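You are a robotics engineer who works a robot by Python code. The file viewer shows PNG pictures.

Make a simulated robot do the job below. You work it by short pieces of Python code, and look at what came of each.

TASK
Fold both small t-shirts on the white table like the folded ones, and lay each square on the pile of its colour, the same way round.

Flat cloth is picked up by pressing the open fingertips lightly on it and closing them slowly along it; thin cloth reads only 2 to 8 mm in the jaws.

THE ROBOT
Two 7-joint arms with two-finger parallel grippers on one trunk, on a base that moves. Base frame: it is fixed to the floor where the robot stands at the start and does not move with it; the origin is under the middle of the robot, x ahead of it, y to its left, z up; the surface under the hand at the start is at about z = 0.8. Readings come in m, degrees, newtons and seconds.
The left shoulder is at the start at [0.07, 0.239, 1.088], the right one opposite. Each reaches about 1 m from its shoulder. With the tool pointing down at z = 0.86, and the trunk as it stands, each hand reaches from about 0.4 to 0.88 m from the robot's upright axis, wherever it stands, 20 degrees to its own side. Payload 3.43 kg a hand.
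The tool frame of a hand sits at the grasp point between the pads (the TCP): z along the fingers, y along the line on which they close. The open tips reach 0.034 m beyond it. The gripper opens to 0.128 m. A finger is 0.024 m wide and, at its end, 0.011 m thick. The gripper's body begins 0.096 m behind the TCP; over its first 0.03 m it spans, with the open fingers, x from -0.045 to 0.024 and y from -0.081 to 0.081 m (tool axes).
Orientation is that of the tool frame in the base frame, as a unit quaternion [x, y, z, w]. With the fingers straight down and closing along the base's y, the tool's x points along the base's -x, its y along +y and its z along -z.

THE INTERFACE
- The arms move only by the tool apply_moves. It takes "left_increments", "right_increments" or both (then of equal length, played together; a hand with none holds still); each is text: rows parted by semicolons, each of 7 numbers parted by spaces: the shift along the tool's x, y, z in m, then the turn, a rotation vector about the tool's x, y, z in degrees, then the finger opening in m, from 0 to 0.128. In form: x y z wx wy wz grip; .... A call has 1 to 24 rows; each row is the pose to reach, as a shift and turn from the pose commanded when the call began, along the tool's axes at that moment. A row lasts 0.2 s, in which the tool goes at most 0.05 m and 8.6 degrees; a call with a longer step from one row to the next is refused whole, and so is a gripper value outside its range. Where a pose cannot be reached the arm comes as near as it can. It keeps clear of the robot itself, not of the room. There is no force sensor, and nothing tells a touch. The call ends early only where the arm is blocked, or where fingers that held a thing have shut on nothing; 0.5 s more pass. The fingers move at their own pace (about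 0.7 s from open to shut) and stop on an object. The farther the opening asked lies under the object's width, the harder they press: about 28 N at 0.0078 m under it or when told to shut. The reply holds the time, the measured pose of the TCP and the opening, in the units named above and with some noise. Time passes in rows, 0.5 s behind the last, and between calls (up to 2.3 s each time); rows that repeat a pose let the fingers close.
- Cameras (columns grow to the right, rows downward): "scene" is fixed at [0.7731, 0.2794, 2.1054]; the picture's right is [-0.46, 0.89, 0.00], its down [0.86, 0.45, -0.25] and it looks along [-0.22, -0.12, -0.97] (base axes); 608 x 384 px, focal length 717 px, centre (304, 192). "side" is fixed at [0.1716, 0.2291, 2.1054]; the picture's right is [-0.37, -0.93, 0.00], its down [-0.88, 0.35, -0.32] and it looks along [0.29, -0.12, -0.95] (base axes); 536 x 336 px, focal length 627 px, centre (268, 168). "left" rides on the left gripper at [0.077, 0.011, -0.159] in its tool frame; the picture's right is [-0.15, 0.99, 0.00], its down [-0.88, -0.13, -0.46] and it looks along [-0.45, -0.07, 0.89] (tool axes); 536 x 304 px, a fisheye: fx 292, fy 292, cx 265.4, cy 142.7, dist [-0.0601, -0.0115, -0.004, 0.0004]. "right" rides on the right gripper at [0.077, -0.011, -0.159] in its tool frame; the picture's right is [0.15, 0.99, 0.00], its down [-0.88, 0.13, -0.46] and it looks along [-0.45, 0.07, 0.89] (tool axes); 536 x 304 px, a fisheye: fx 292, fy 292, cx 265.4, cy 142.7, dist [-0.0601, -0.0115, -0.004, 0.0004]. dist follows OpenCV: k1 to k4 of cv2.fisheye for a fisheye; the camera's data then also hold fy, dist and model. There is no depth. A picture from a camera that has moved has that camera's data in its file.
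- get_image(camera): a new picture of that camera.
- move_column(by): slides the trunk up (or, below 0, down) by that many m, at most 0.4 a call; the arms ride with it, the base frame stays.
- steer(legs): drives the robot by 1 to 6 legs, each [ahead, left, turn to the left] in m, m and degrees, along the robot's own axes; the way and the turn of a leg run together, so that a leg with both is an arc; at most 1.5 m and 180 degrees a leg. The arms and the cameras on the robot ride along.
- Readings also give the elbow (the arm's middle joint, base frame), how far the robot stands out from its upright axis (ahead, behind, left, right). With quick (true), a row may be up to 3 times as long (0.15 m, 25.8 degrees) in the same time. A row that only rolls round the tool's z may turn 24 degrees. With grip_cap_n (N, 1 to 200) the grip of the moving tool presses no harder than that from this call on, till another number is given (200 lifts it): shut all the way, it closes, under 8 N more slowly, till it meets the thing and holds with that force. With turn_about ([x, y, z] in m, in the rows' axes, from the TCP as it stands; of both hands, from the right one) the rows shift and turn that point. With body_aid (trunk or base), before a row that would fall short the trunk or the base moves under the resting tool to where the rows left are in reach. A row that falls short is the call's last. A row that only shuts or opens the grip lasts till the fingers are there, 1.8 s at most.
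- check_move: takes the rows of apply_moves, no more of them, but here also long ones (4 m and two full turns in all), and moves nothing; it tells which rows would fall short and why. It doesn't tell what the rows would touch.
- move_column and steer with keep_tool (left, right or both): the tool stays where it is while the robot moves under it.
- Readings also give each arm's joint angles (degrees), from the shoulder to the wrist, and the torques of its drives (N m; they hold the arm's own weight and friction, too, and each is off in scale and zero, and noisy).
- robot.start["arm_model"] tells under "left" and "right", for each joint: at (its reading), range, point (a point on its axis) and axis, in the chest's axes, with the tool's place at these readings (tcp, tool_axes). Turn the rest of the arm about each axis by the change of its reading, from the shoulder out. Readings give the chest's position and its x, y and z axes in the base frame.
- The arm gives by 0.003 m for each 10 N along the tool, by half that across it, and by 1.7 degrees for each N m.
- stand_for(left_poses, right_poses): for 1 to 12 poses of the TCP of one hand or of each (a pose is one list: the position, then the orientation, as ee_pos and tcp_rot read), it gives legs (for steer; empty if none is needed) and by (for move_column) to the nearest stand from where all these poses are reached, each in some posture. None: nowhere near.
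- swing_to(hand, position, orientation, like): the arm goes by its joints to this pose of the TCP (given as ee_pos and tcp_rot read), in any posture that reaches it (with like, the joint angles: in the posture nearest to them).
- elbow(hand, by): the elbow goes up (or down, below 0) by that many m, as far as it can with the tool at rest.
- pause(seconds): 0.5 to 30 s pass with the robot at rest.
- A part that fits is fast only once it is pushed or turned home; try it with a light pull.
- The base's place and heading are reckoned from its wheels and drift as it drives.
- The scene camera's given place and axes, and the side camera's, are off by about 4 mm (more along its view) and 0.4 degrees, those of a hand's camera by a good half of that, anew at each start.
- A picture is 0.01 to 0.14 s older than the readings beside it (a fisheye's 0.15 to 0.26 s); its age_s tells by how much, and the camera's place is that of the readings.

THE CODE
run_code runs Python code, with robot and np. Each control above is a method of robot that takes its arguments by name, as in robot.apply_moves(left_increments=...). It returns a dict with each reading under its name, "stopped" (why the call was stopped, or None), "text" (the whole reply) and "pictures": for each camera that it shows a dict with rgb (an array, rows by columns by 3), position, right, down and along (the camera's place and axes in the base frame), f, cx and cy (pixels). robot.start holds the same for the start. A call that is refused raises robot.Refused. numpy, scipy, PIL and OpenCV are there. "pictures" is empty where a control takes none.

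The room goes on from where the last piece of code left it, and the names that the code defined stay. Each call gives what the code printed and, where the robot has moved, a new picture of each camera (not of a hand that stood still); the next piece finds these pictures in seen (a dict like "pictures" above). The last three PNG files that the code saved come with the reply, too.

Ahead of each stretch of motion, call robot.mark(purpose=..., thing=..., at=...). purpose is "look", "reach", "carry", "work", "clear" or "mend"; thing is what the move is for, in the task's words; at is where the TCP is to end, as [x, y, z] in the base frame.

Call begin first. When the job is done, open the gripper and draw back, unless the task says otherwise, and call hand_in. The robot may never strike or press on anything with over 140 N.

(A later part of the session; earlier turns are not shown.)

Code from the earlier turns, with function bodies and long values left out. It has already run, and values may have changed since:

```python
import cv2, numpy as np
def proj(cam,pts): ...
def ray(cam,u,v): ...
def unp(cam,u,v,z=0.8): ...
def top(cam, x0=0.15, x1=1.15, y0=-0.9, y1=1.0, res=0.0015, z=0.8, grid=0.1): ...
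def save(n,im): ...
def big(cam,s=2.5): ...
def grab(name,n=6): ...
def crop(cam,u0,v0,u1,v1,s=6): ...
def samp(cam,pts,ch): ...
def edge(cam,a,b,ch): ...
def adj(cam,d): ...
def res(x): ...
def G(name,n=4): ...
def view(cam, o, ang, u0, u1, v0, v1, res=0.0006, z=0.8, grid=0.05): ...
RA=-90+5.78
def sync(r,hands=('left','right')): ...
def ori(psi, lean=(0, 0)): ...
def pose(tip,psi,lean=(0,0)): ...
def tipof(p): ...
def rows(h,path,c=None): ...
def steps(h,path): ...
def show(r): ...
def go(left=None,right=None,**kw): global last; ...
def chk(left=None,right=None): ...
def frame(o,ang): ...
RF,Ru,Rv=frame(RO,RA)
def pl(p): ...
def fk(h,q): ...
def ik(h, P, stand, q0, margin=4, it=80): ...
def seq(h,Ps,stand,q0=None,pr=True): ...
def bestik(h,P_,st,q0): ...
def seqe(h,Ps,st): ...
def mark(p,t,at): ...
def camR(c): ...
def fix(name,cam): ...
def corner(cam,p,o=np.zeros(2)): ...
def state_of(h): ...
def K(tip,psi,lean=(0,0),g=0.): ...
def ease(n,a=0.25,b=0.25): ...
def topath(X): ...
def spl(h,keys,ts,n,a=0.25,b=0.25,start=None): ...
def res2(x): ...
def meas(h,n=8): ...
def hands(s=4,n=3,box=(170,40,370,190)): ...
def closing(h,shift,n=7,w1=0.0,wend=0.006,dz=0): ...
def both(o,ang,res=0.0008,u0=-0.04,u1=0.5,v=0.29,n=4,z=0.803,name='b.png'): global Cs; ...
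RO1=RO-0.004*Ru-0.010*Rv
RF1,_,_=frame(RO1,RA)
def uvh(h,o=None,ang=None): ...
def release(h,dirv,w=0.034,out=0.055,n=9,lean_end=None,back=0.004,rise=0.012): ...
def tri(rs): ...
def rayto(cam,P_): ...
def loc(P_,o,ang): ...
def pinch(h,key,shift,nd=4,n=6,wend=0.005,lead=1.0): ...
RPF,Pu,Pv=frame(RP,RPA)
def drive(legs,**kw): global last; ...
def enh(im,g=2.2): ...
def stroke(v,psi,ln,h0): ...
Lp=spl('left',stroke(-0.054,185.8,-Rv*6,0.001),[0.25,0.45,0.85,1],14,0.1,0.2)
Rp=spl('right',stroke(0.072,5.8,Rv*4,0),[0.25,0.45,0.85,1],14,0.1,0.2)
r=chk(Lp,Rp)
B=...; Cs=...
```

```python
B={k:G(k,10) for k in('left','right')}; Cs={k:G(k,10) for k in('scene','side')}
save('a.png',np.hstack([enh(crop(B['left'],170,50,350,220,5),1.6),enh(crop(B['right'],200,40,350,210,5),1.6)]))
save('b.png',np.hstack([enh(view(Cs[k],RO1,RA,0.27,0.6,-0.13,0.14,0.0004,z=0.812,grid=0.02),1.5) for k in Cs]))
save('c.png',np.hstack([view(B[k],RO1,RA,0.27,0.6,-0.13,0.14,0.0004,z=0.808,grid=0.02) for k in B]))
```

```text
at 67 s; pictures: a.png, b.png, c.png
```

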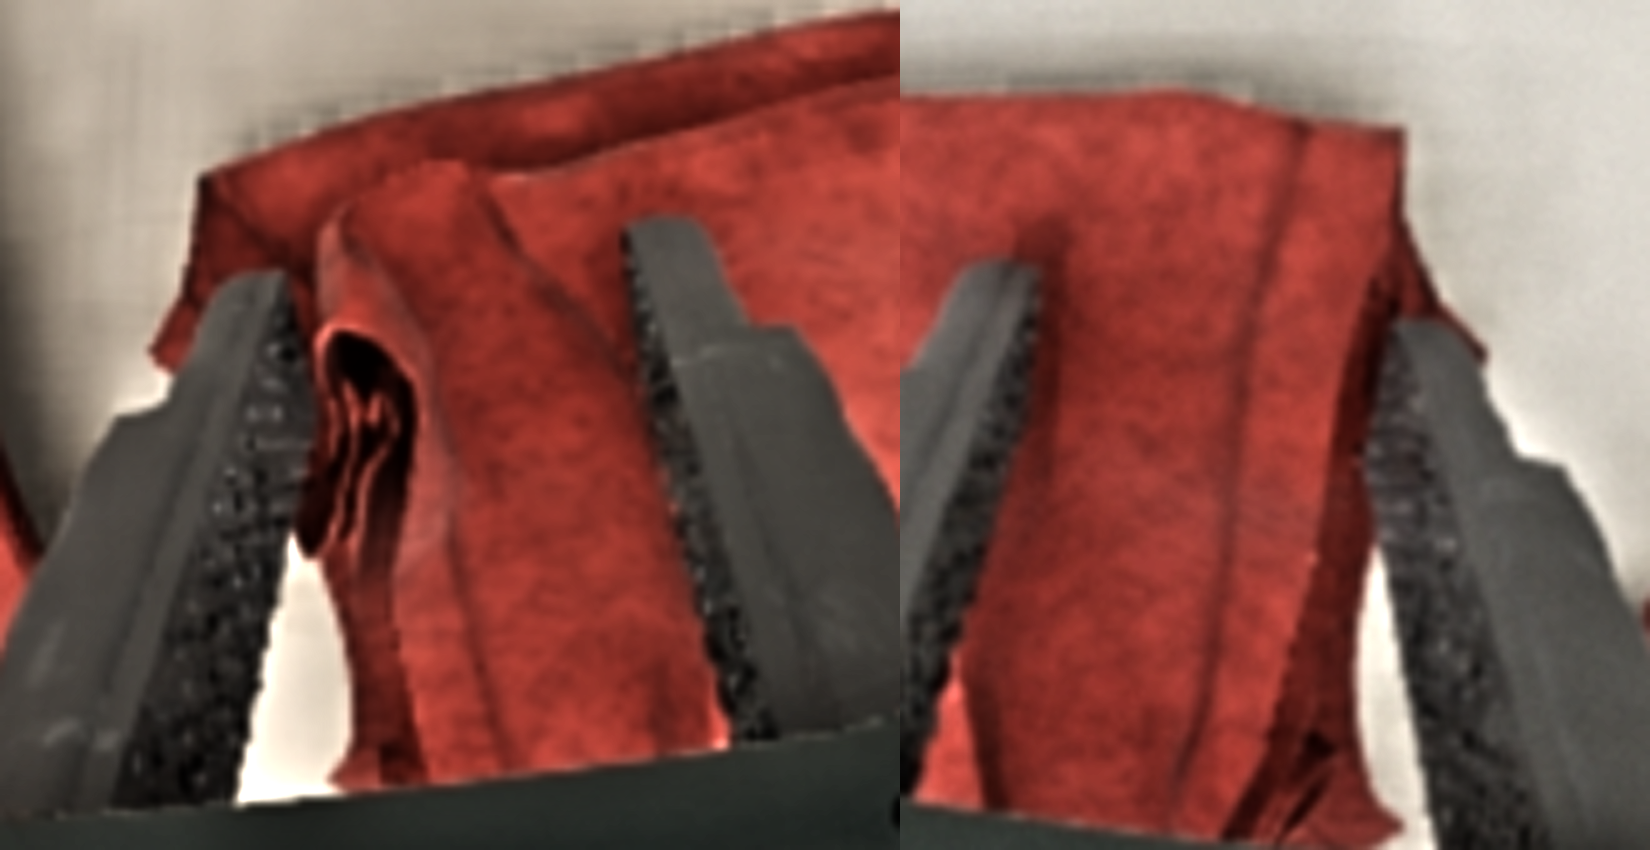

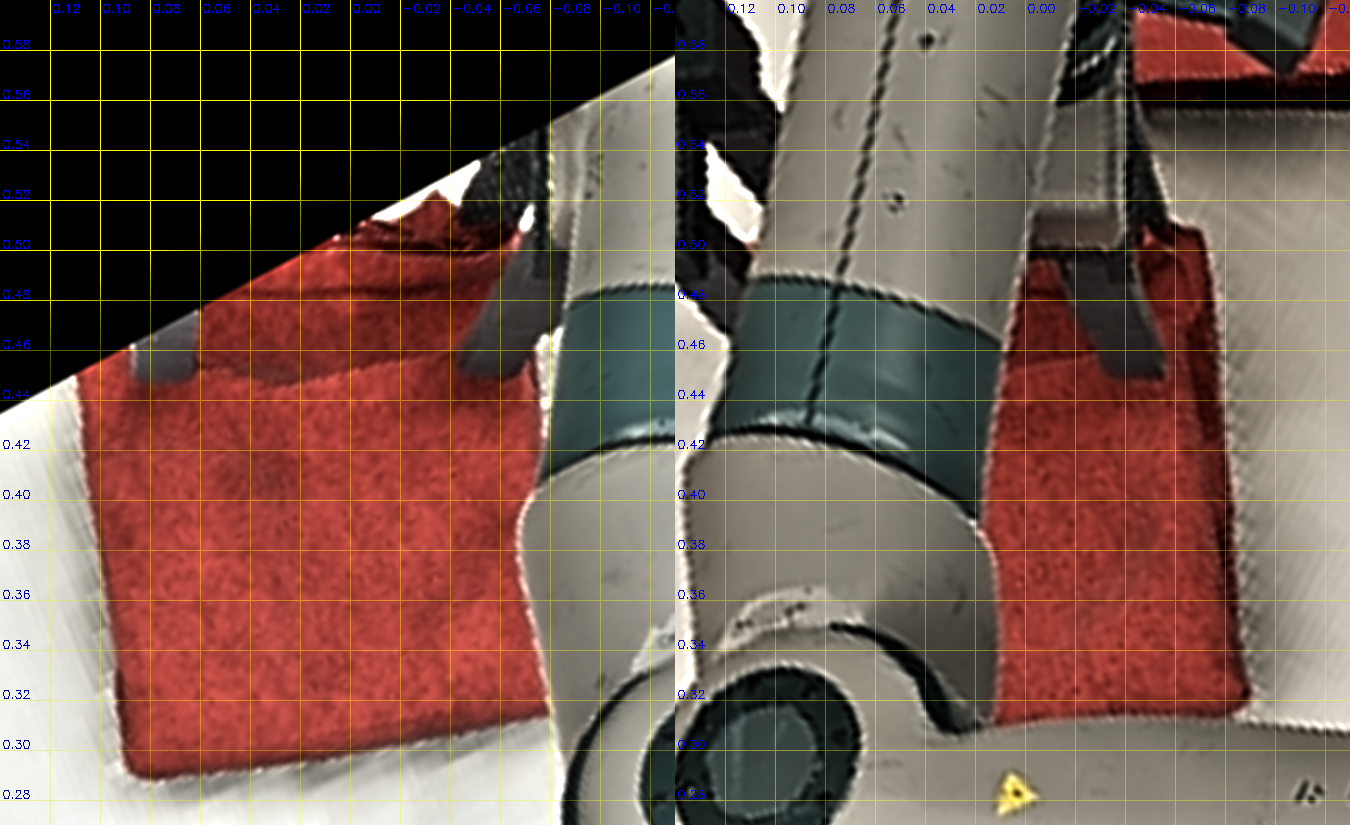

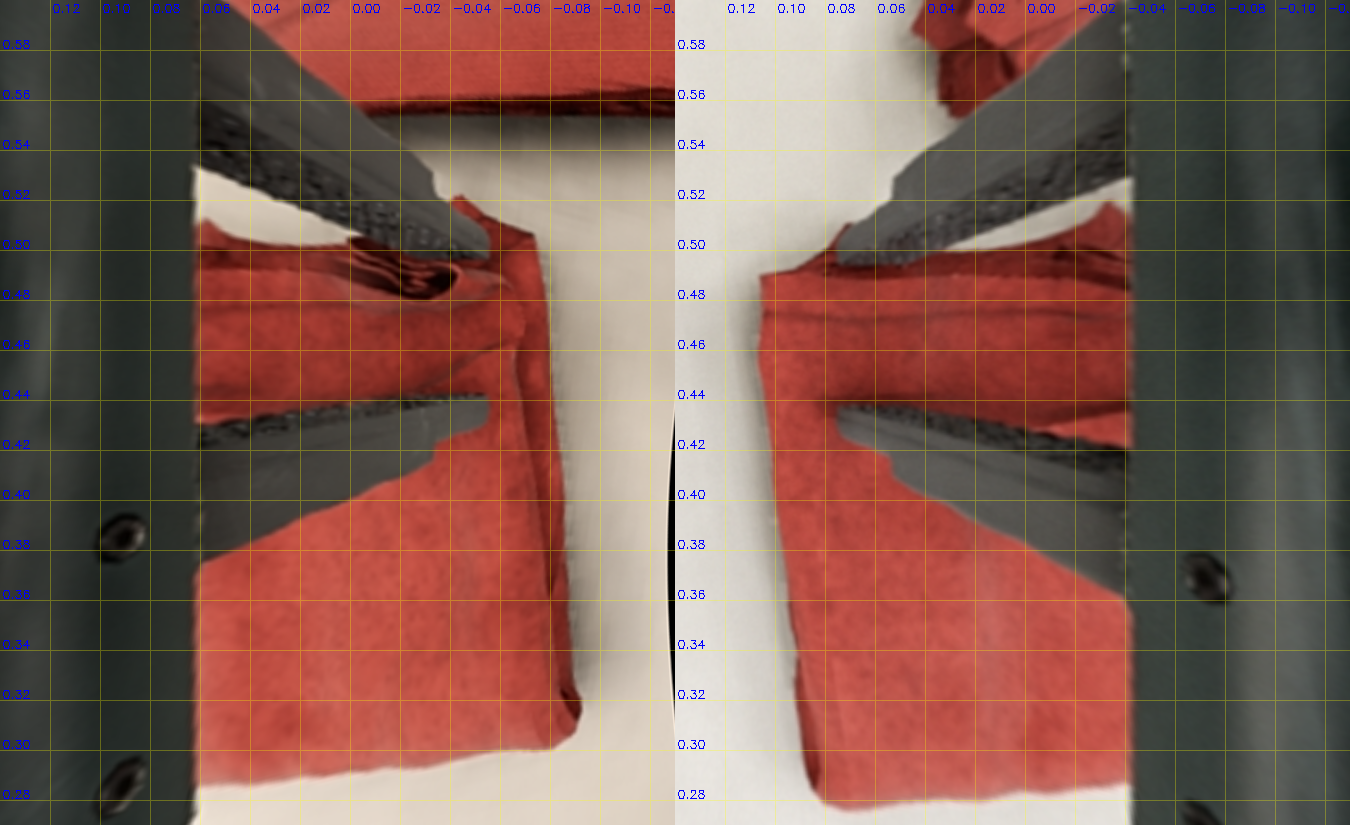

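```python
KO=RF1(0.5165,0.010)[:2]; KA=RA+5.8; KF,Ku,Kv=frame(KO,KA)
Lp=spl('left',[K(KF(-0.037,-0.062,0.042),191.6,-Kv*6+Ku*7,0.064)],[1],5,0.4,0.4)
Rp=spl('right',[K(KF(-0.037,0.070,0.040),11.6,Kv*4+Ku*7,0.05)],[1],5,0.4,0.4)
r=chk(Lp+topath([K(KF(-0.04,-0.062,0.005),191.6,-Kv*6+Ku*15)]),Rp+topath([K(KF(-0.04,0.07,0.005),11.6,Kv*4+Ku*15)]))
def look(o,ang,u0,u1,v=0.13,z=0.808,lb=(170,40,350,210),rb=(190,40,350,210)):
    global B,Cs
    B={k:G(k,8) for k in('left','right')}; Cs={k:G(k,6) for k in('scene','side')}
    save('a.png',np.hstack([enh(crop(B['left'],*lb,5),1.5),enh(crop(B['right'],*rb,5),1.5)]))
    save('b.png',np.hstack([enh(view(Cs[k],o,ang,u0,u1,-v,v,0.0004,z=z+0.004,grid=0.02),1.5) for k in Cs]))
    save('c.png',np.hstack([view(B[k],o,ang,u0,u1,-v,v,0.0004,z=z,grid=0.02) for k in B]))
if 'every row' in r['text']:
    mark('reach','red t-shirt',KF(-0.04,0.07,0.04)); go(Lp,Rp); look(KO,KA,-0.25,0.06)
```

```text
every row is in reach
left tip [ 0.5967 -0.4161  0.8424] err mm [-0.1  0.7  0.4] rot [ 0.  -0.  -0.1] w 0.0627 q [77.2, -11.4, -99.5, 82.5, 73.6, -89.7, 102.1] tau [21.47, -3.03, 8.75, 1.31, -0.11, -0.2, -0.05]
right tip [ 0.7259 -0.3897  0.8395] err mm [-0.1  0.6 -0.5] rot [ 0.1  0.  -0.2] w 0.0485 q [74.0, 33.3, -88.2, 87.8, -95.6, 79.8, 48.1] tau [18.0, 1.79, 12.27, 2.83, 0.12, -0.12, 0.07]
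t 68.1 stopped None base [0.0791, -0.2906, 5.6] chest z 1.2635
at 68 s; pictures: scene, right, left, side, a.png, b.png, c.png
```

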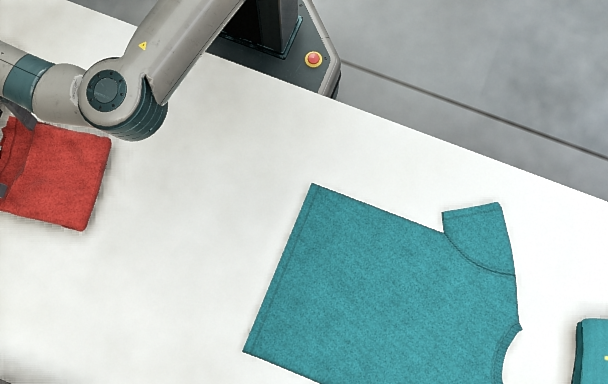

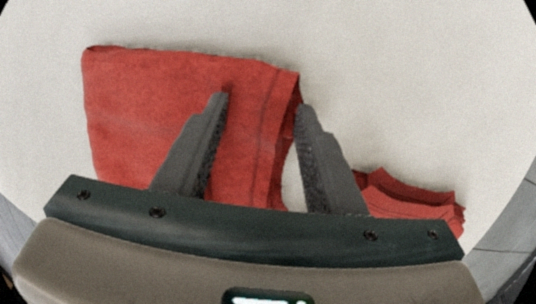

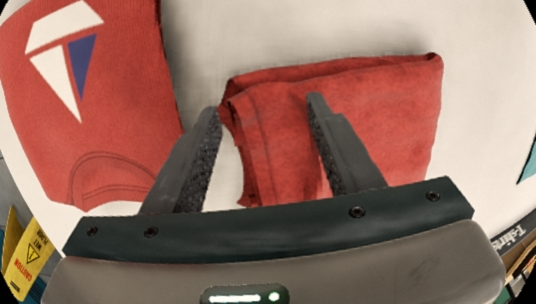

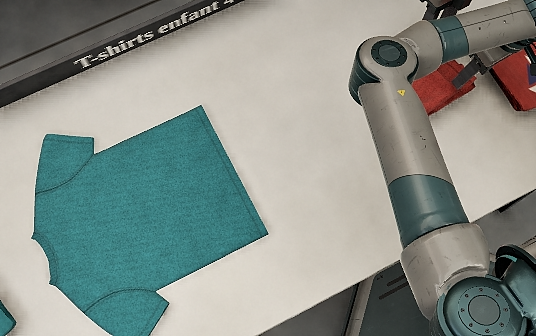

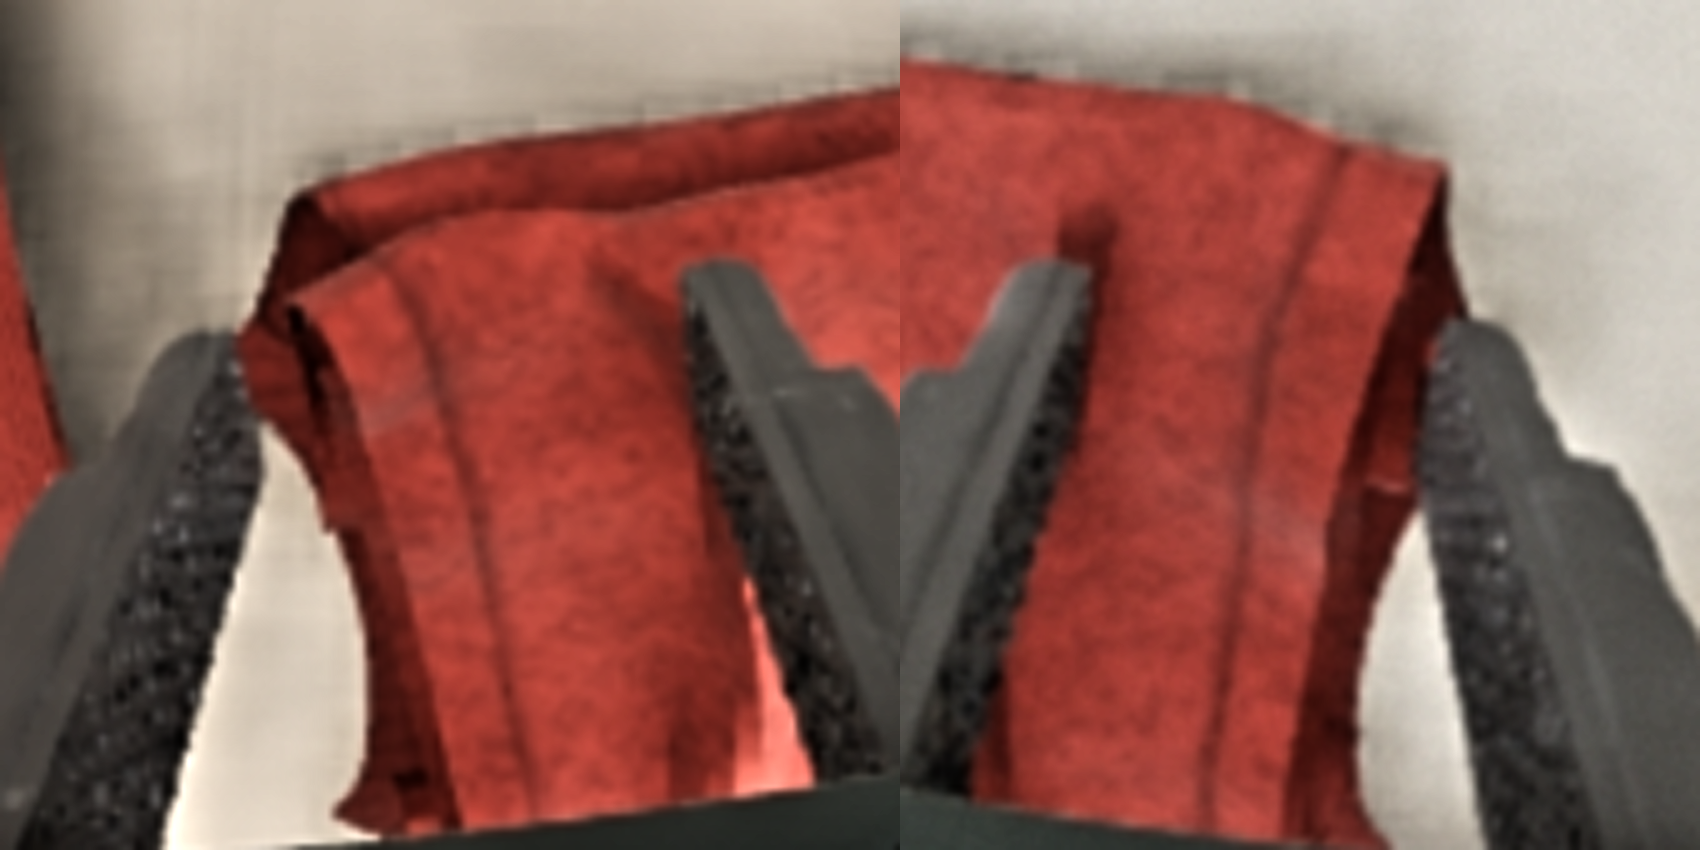

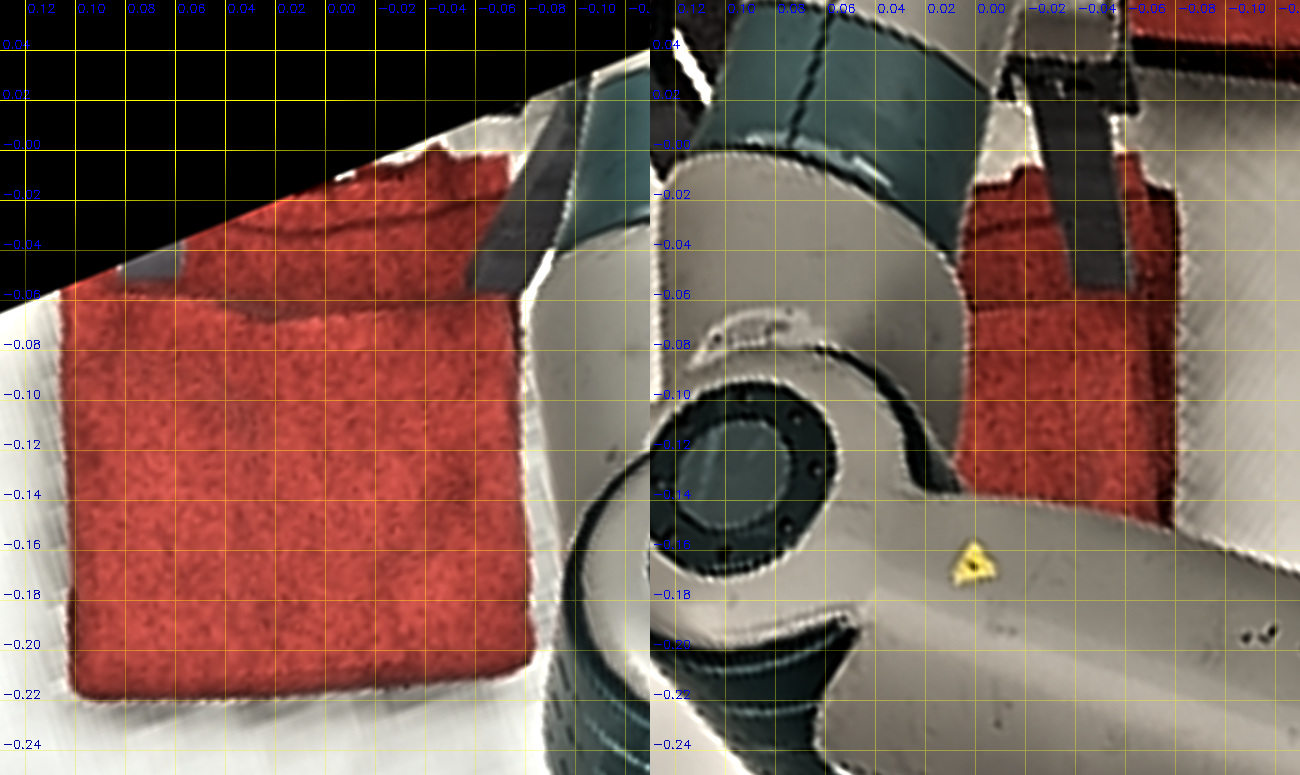

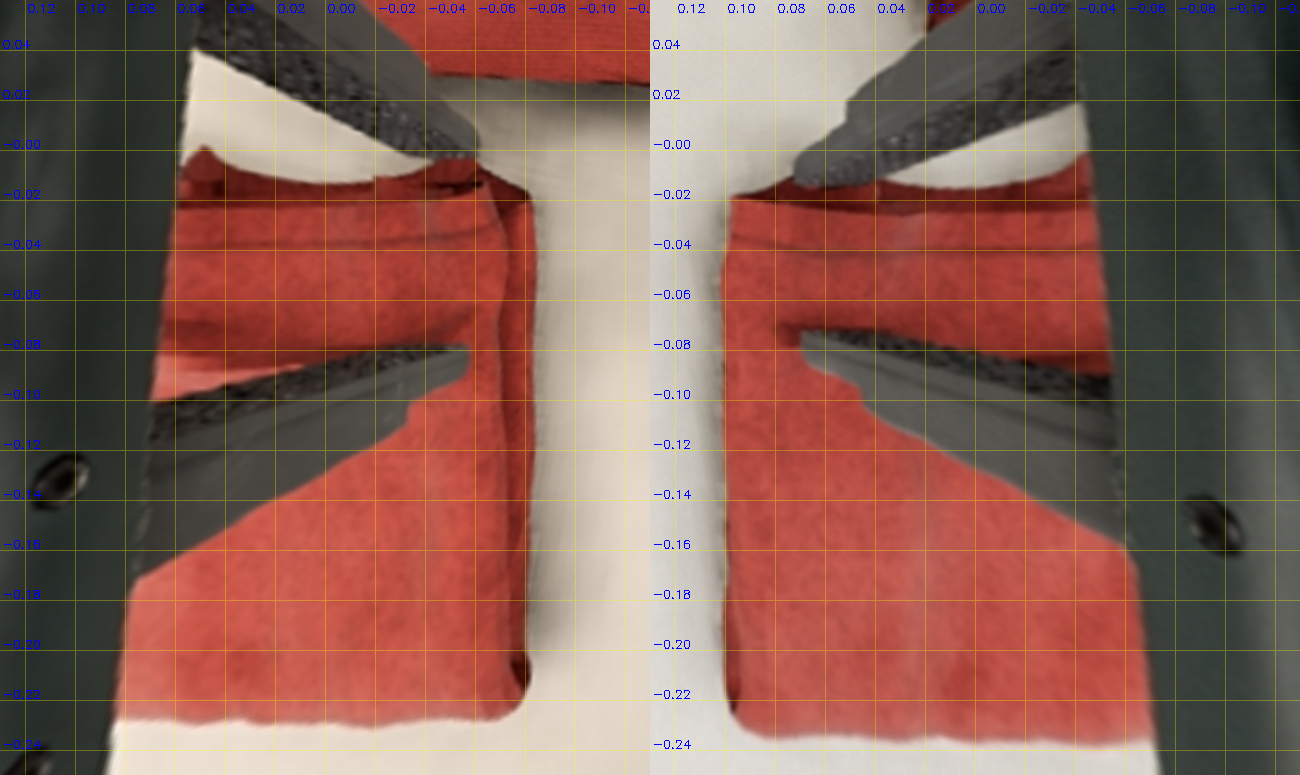

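```python
W2=0.045
def pinch2(h,pre,key,shift,nd=6,n=7,wend=0.016,lead=1.0):
    p=spl(h,[pre,key],[0.45,1],nd,0.2,0.6); s=np.array(key); w=s[6]; X=[]
    gs=list(np.linspace(w,wend-0.004,n+1))+[0.0]
    for i,g in enumerate(gs):
        x=s.copy(); x[6]=g; f=min(1,(w-g+lead*0.003)/(w-wend)); x[:2]+=np.array(shift)*f*(w-wend)/2; X.append(x)
    return p+topath(X)
Lp=pinch2('left',K(KF(-0.0405,-0.060,0.028),191.6,-Kv*6+Ku*3.5,W2),K(KF(-0.0405,-0.060,0.0062),191.6,-Kv*6+Ku*3,W2),-Ku)
Rp=pinch2('right',K(KF(-0.042,0.072,0.028),11.6,Kv*4+Ku*3.5,W2),K(KF(-0.042,0.072,0.0062),11.6,Kv*4+Ku*3,W2),-Ku)
r=chk(Lp,Rp)
if 'every row' in r['text']:
    mark('reach','red t-shirt',Rp[-1][0][0]); go(Lp,Rp); look(KO,KA,-0.25,0.06)
```

```text
every row is in reach
left tip [ 0.5947 -0.3987  0.8087] err mm [-0.5  0.2  2.5] rot [-0.2 -0.2 -0.1] w 0.008 q [74.7, -6.7, -101.3, 87.1, 69.5, -84.0, 103.3] tau [20.3, -3.12, 7.46, 1.05, 0.15, -0.16, -0.05]
right tip [ 0.724  -0.3706  0.8088] err mm [-0.1  0.3  2.6] rot [-0.1 -0.   0. ] w 0.0092 q [73.7, 28.7, -91.9, 85.0, -98.8, 79.3, 51.1] tau [16.33, 1.05, 9.12, 1.8, -0.3, -0.15, 0.03]
t 76.1 stopped None base [0.0791, -0.2906, 5.6] chest z 1.2623
at 76 s; pictures: scene, right, left, side, a.png, b.png, c.png
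```

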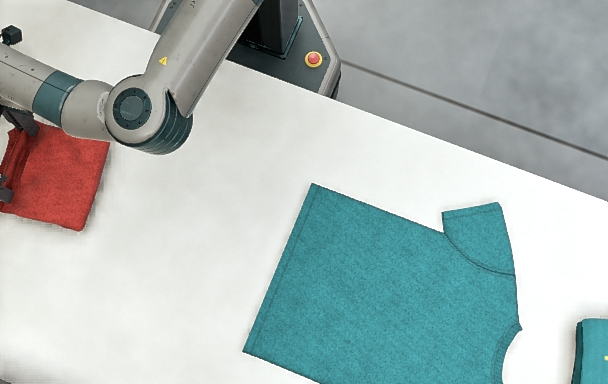

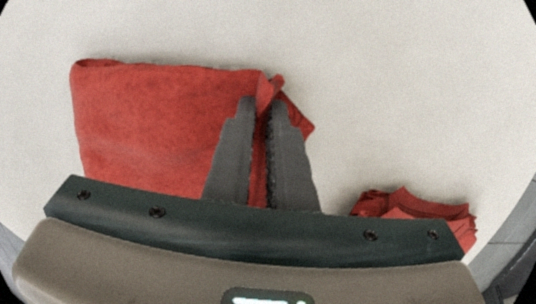

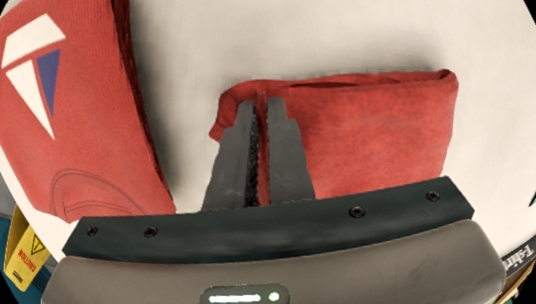

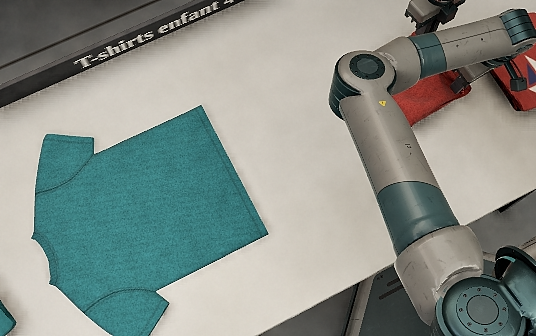

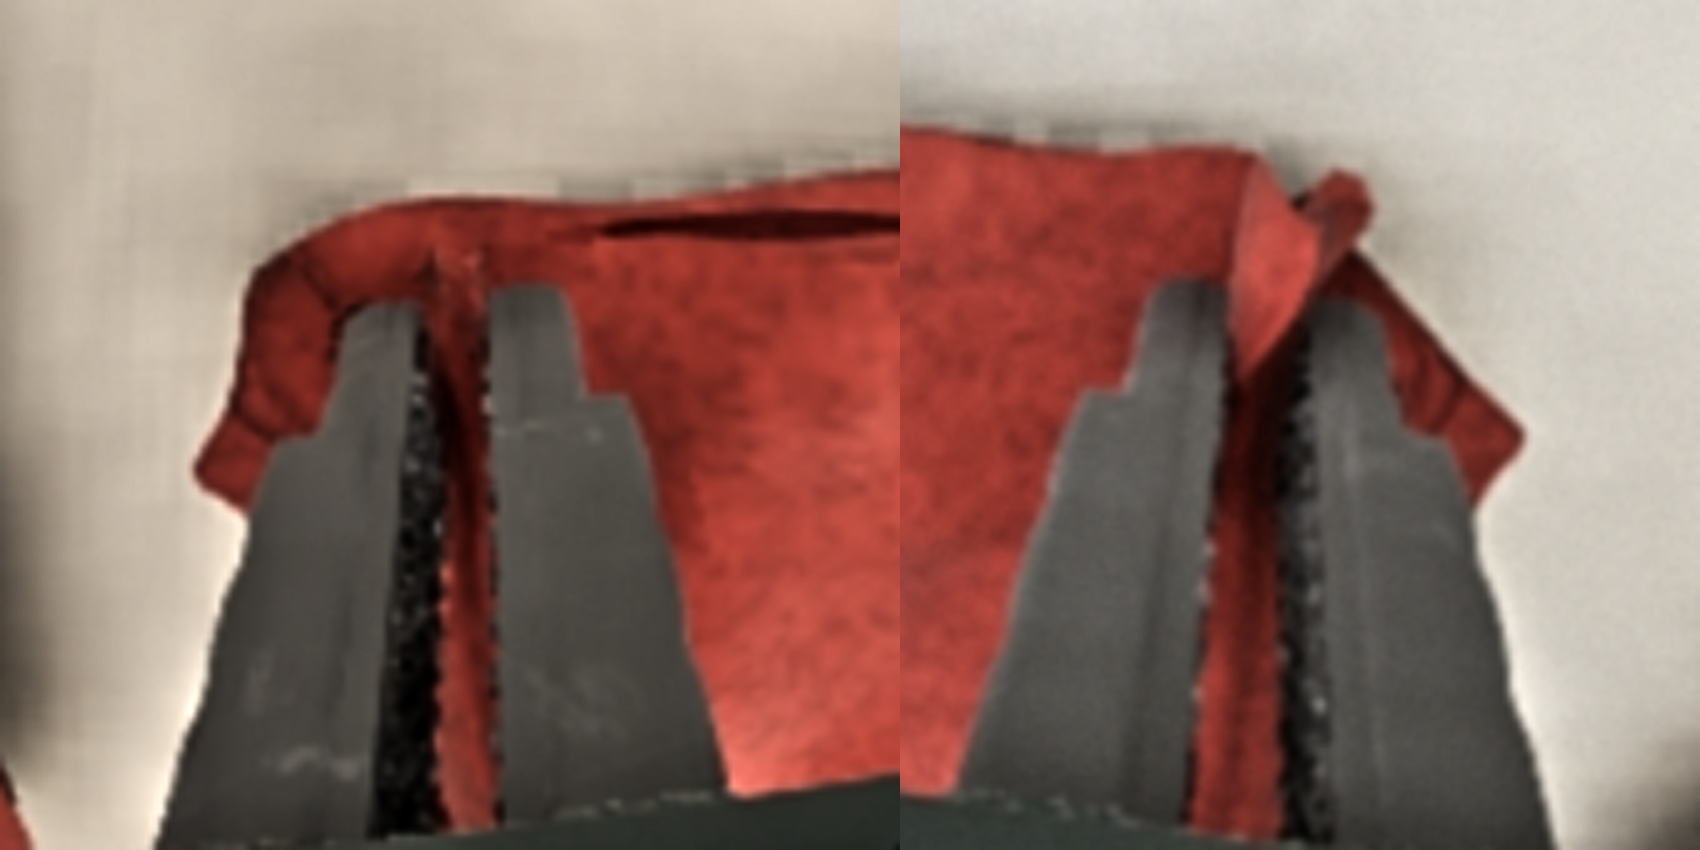

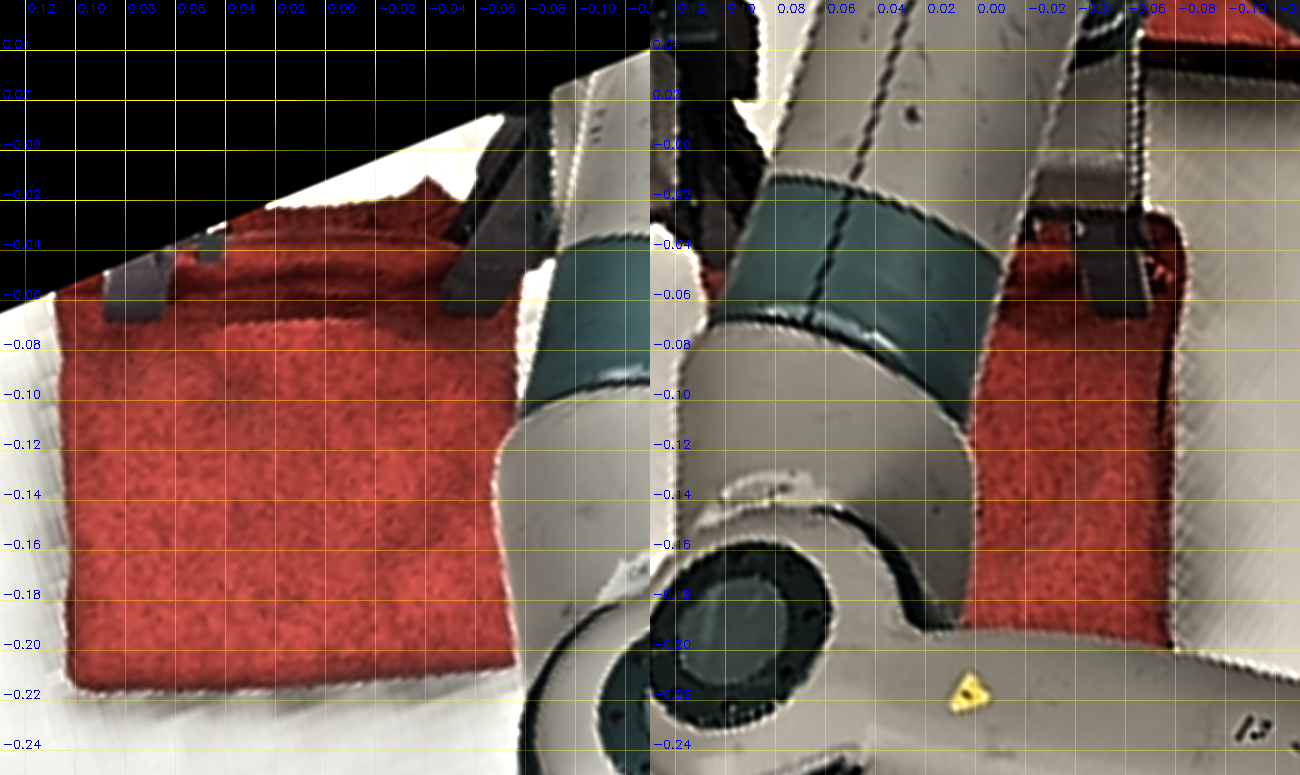

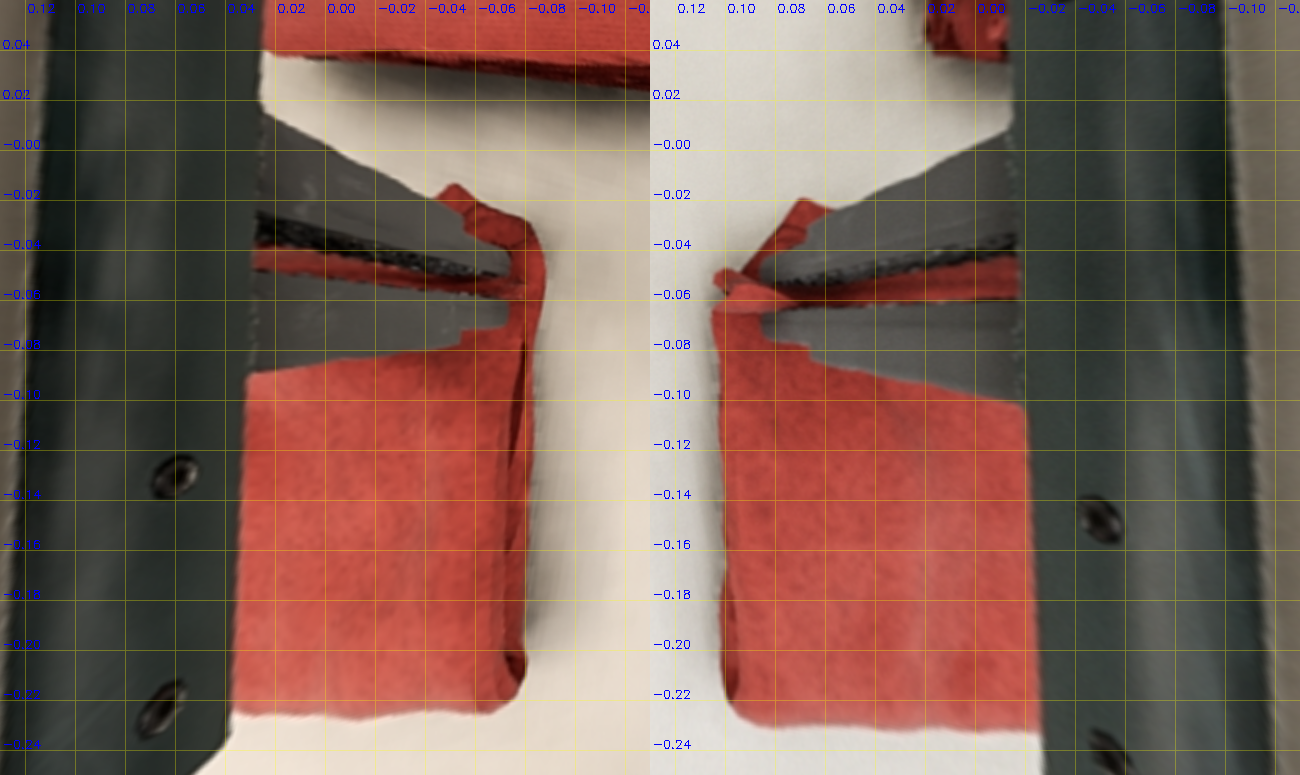

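```python
print(uvh('left',KO,KA),uvh('right',KO,KA))
Lp=spl('left',[K(KF(-0.060,-0.060,0.036),191.6,-Kv*6+Ku*2)],[1],5,0.4,0.4)
Rp=spl('right',[K(KF(-0.061,0.072,0.036),11.6,Kv*4+Ku*2)],[1],5,0.4,0.4)
mark('carry','red t-shirt',RPF(0.06,-0.065,0.09)); go(Lp,Rp); look(KO,KA,-0.25,0.06)
```

```text
[-0.055  -0.06    0.0062] [-0.0565  0.072   0.0062]
left tip [ 0.5943 -0.3935  0.8361] err mm [0.2 0.2 0.1] rot [ 0.3 -0.1 -0.1] w 0.0077 q [76.7, -5.4, -99.3, 90.4, 70.9, -86.0, 104.3] tau [22.83, -3.3, 8.64, 1.15, -0.04, -0.14, -0.21]
right tip [ 0.7232 -0.3658  0.8359] err mm [-0.1  0.6 -0.1] rot [ 0.  -0.1 -0.1] w 0.0088 q [75.9, 28.6, -91.4, 87.2, -98.0, 81.9, 53.2] tau [19.02, 0.71, 12.51, 2.3, 0.09, -0.01, 0.05]
t 77.5 stopped None base [0.0791, -0.2906, 5.6] chest z 1.2623
at 77 s; pictures: scene, right, left, side, a.png, b.png, c.png
```

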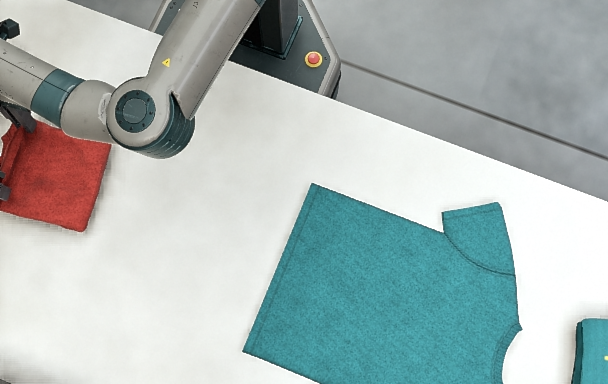

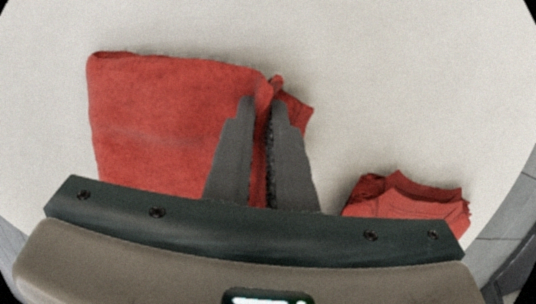

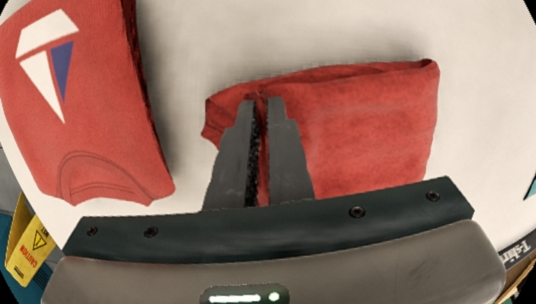

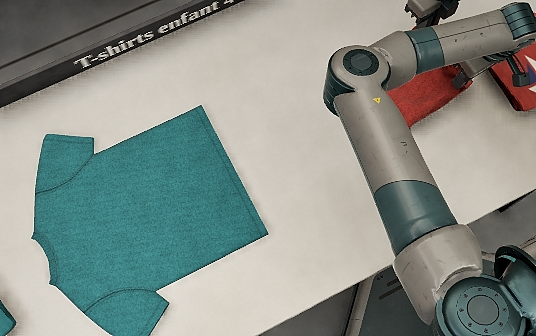

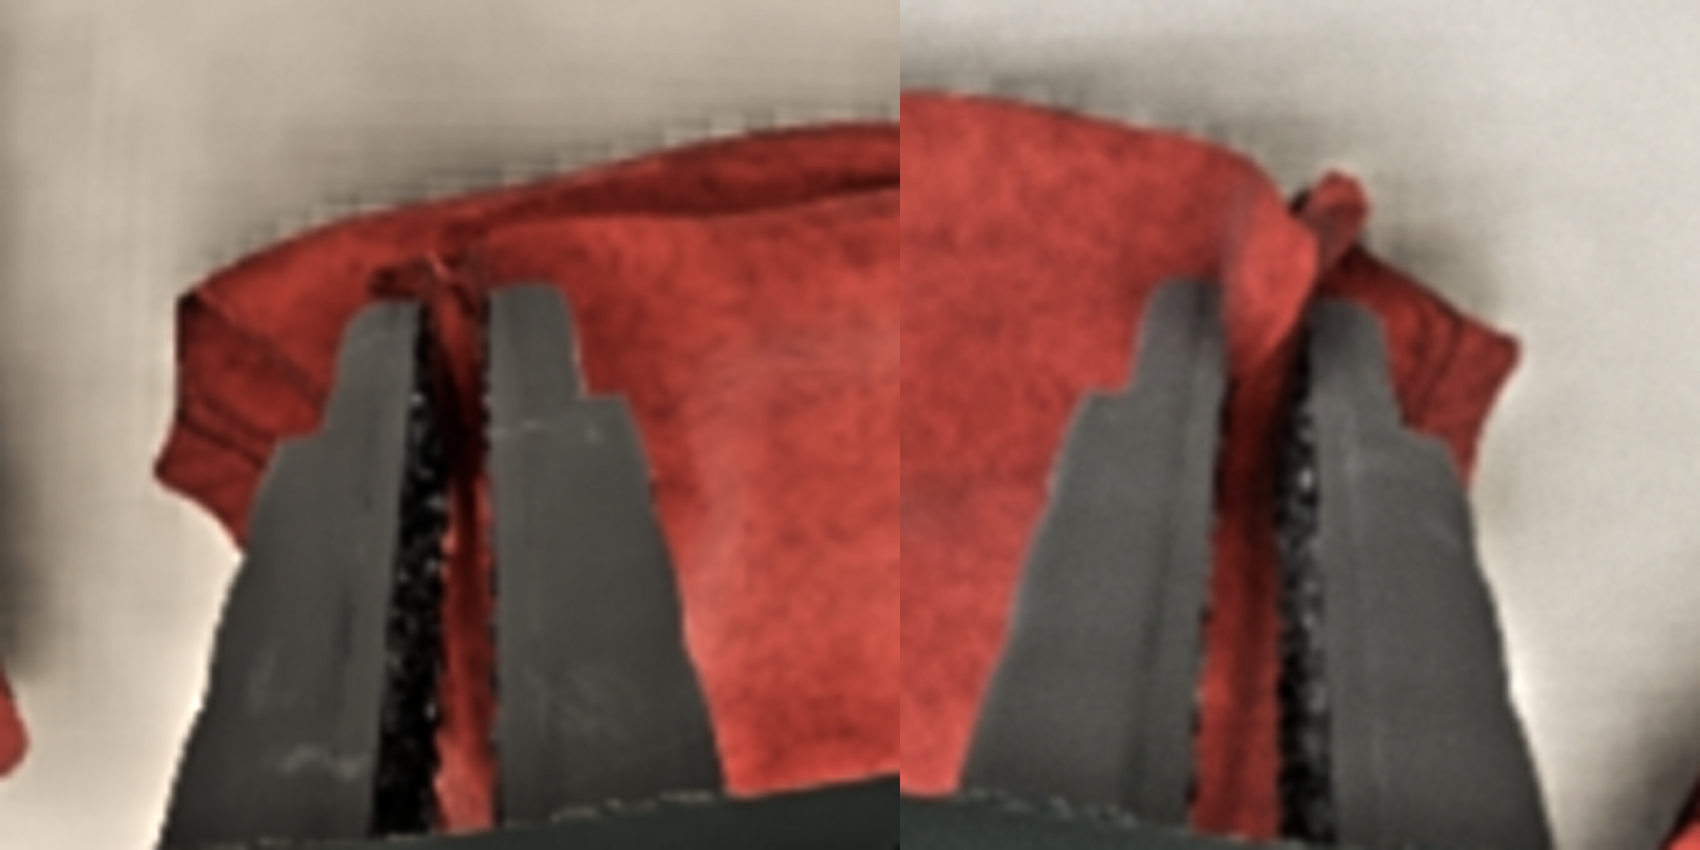

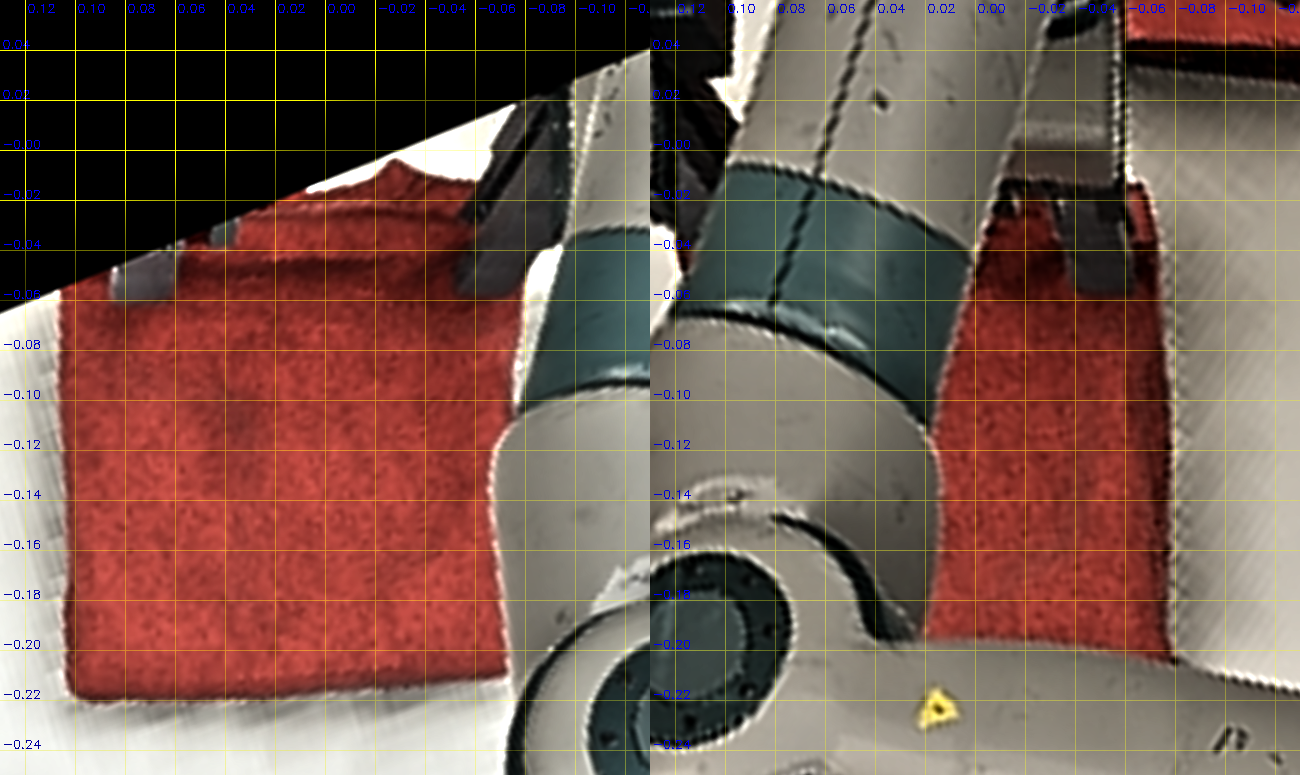

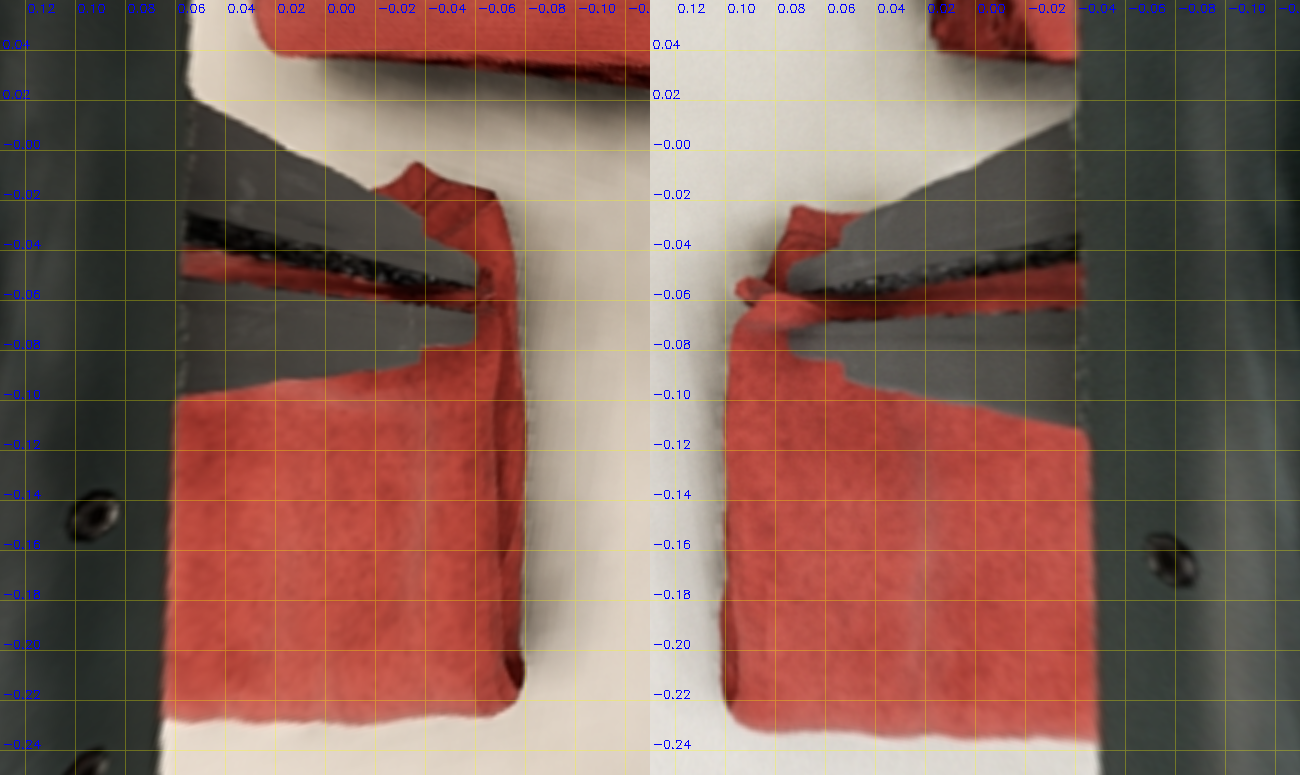

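```python
Lp=spl('left',[K(KF(-0.073,-0.058,0.019),191.6,-Kv*6+Ku*6,0.0),K(KF(-0.066,-0.058,0.018),191.6,-Kv*6+Ku*7,0.022),K(KF(-0.047,-0.058,0.017),191.6,-Kv*6+Ku*7,0.06)],[0.45,0.65,1],9,0.2,0.2)
Rp=spl('right',[K(KF(-0.057,0.071,0.013),11.6,Kv*4+Ku*3),K(KF(-0.057,0.071,0.012),11.6,Kv*4+Ku*3)],[0.45,1],9,0.2,0.2)
r=chk(Lp,Rp)
if 'every row' in r['text']:
    mark('mend','red t-shirt',Lp[-1][0][0]); go(Lp,Rp); look(KO,KA,-0.25,0.06)
```

```text
every row is in reach
left tip [ 0.5983 -0.4058  0.817 ] err mm [-0.3  0.4  0. ] rot [-0. -0.  0.] w 0.0605 q [75.2, -10.3, -100.8, 82.2, 71.7, -88.3, 101.5] tau [21.97, -4.1, 8.92, 0.85, -0.23, -0.02, -0.17]
right tip [ 0.7228 -0.3703  0.8127] err mm [-0.2  0.5  0.7] rot [-0.4  0.   0. ] w 0.0088 q [73.9, 28.7, -91.7, 85.7, -98.9, 80.0, 51.7] tau [18.27, 0.29, 11.37, 2.24, 0.07, -0.07, 0.01]
t 79.7 stopped None base [0.0791, -0.2906, 5.6] chest z 1.2623
at 80 s; pictures: scene, right, left, side, a.png, b.png, c.png
```

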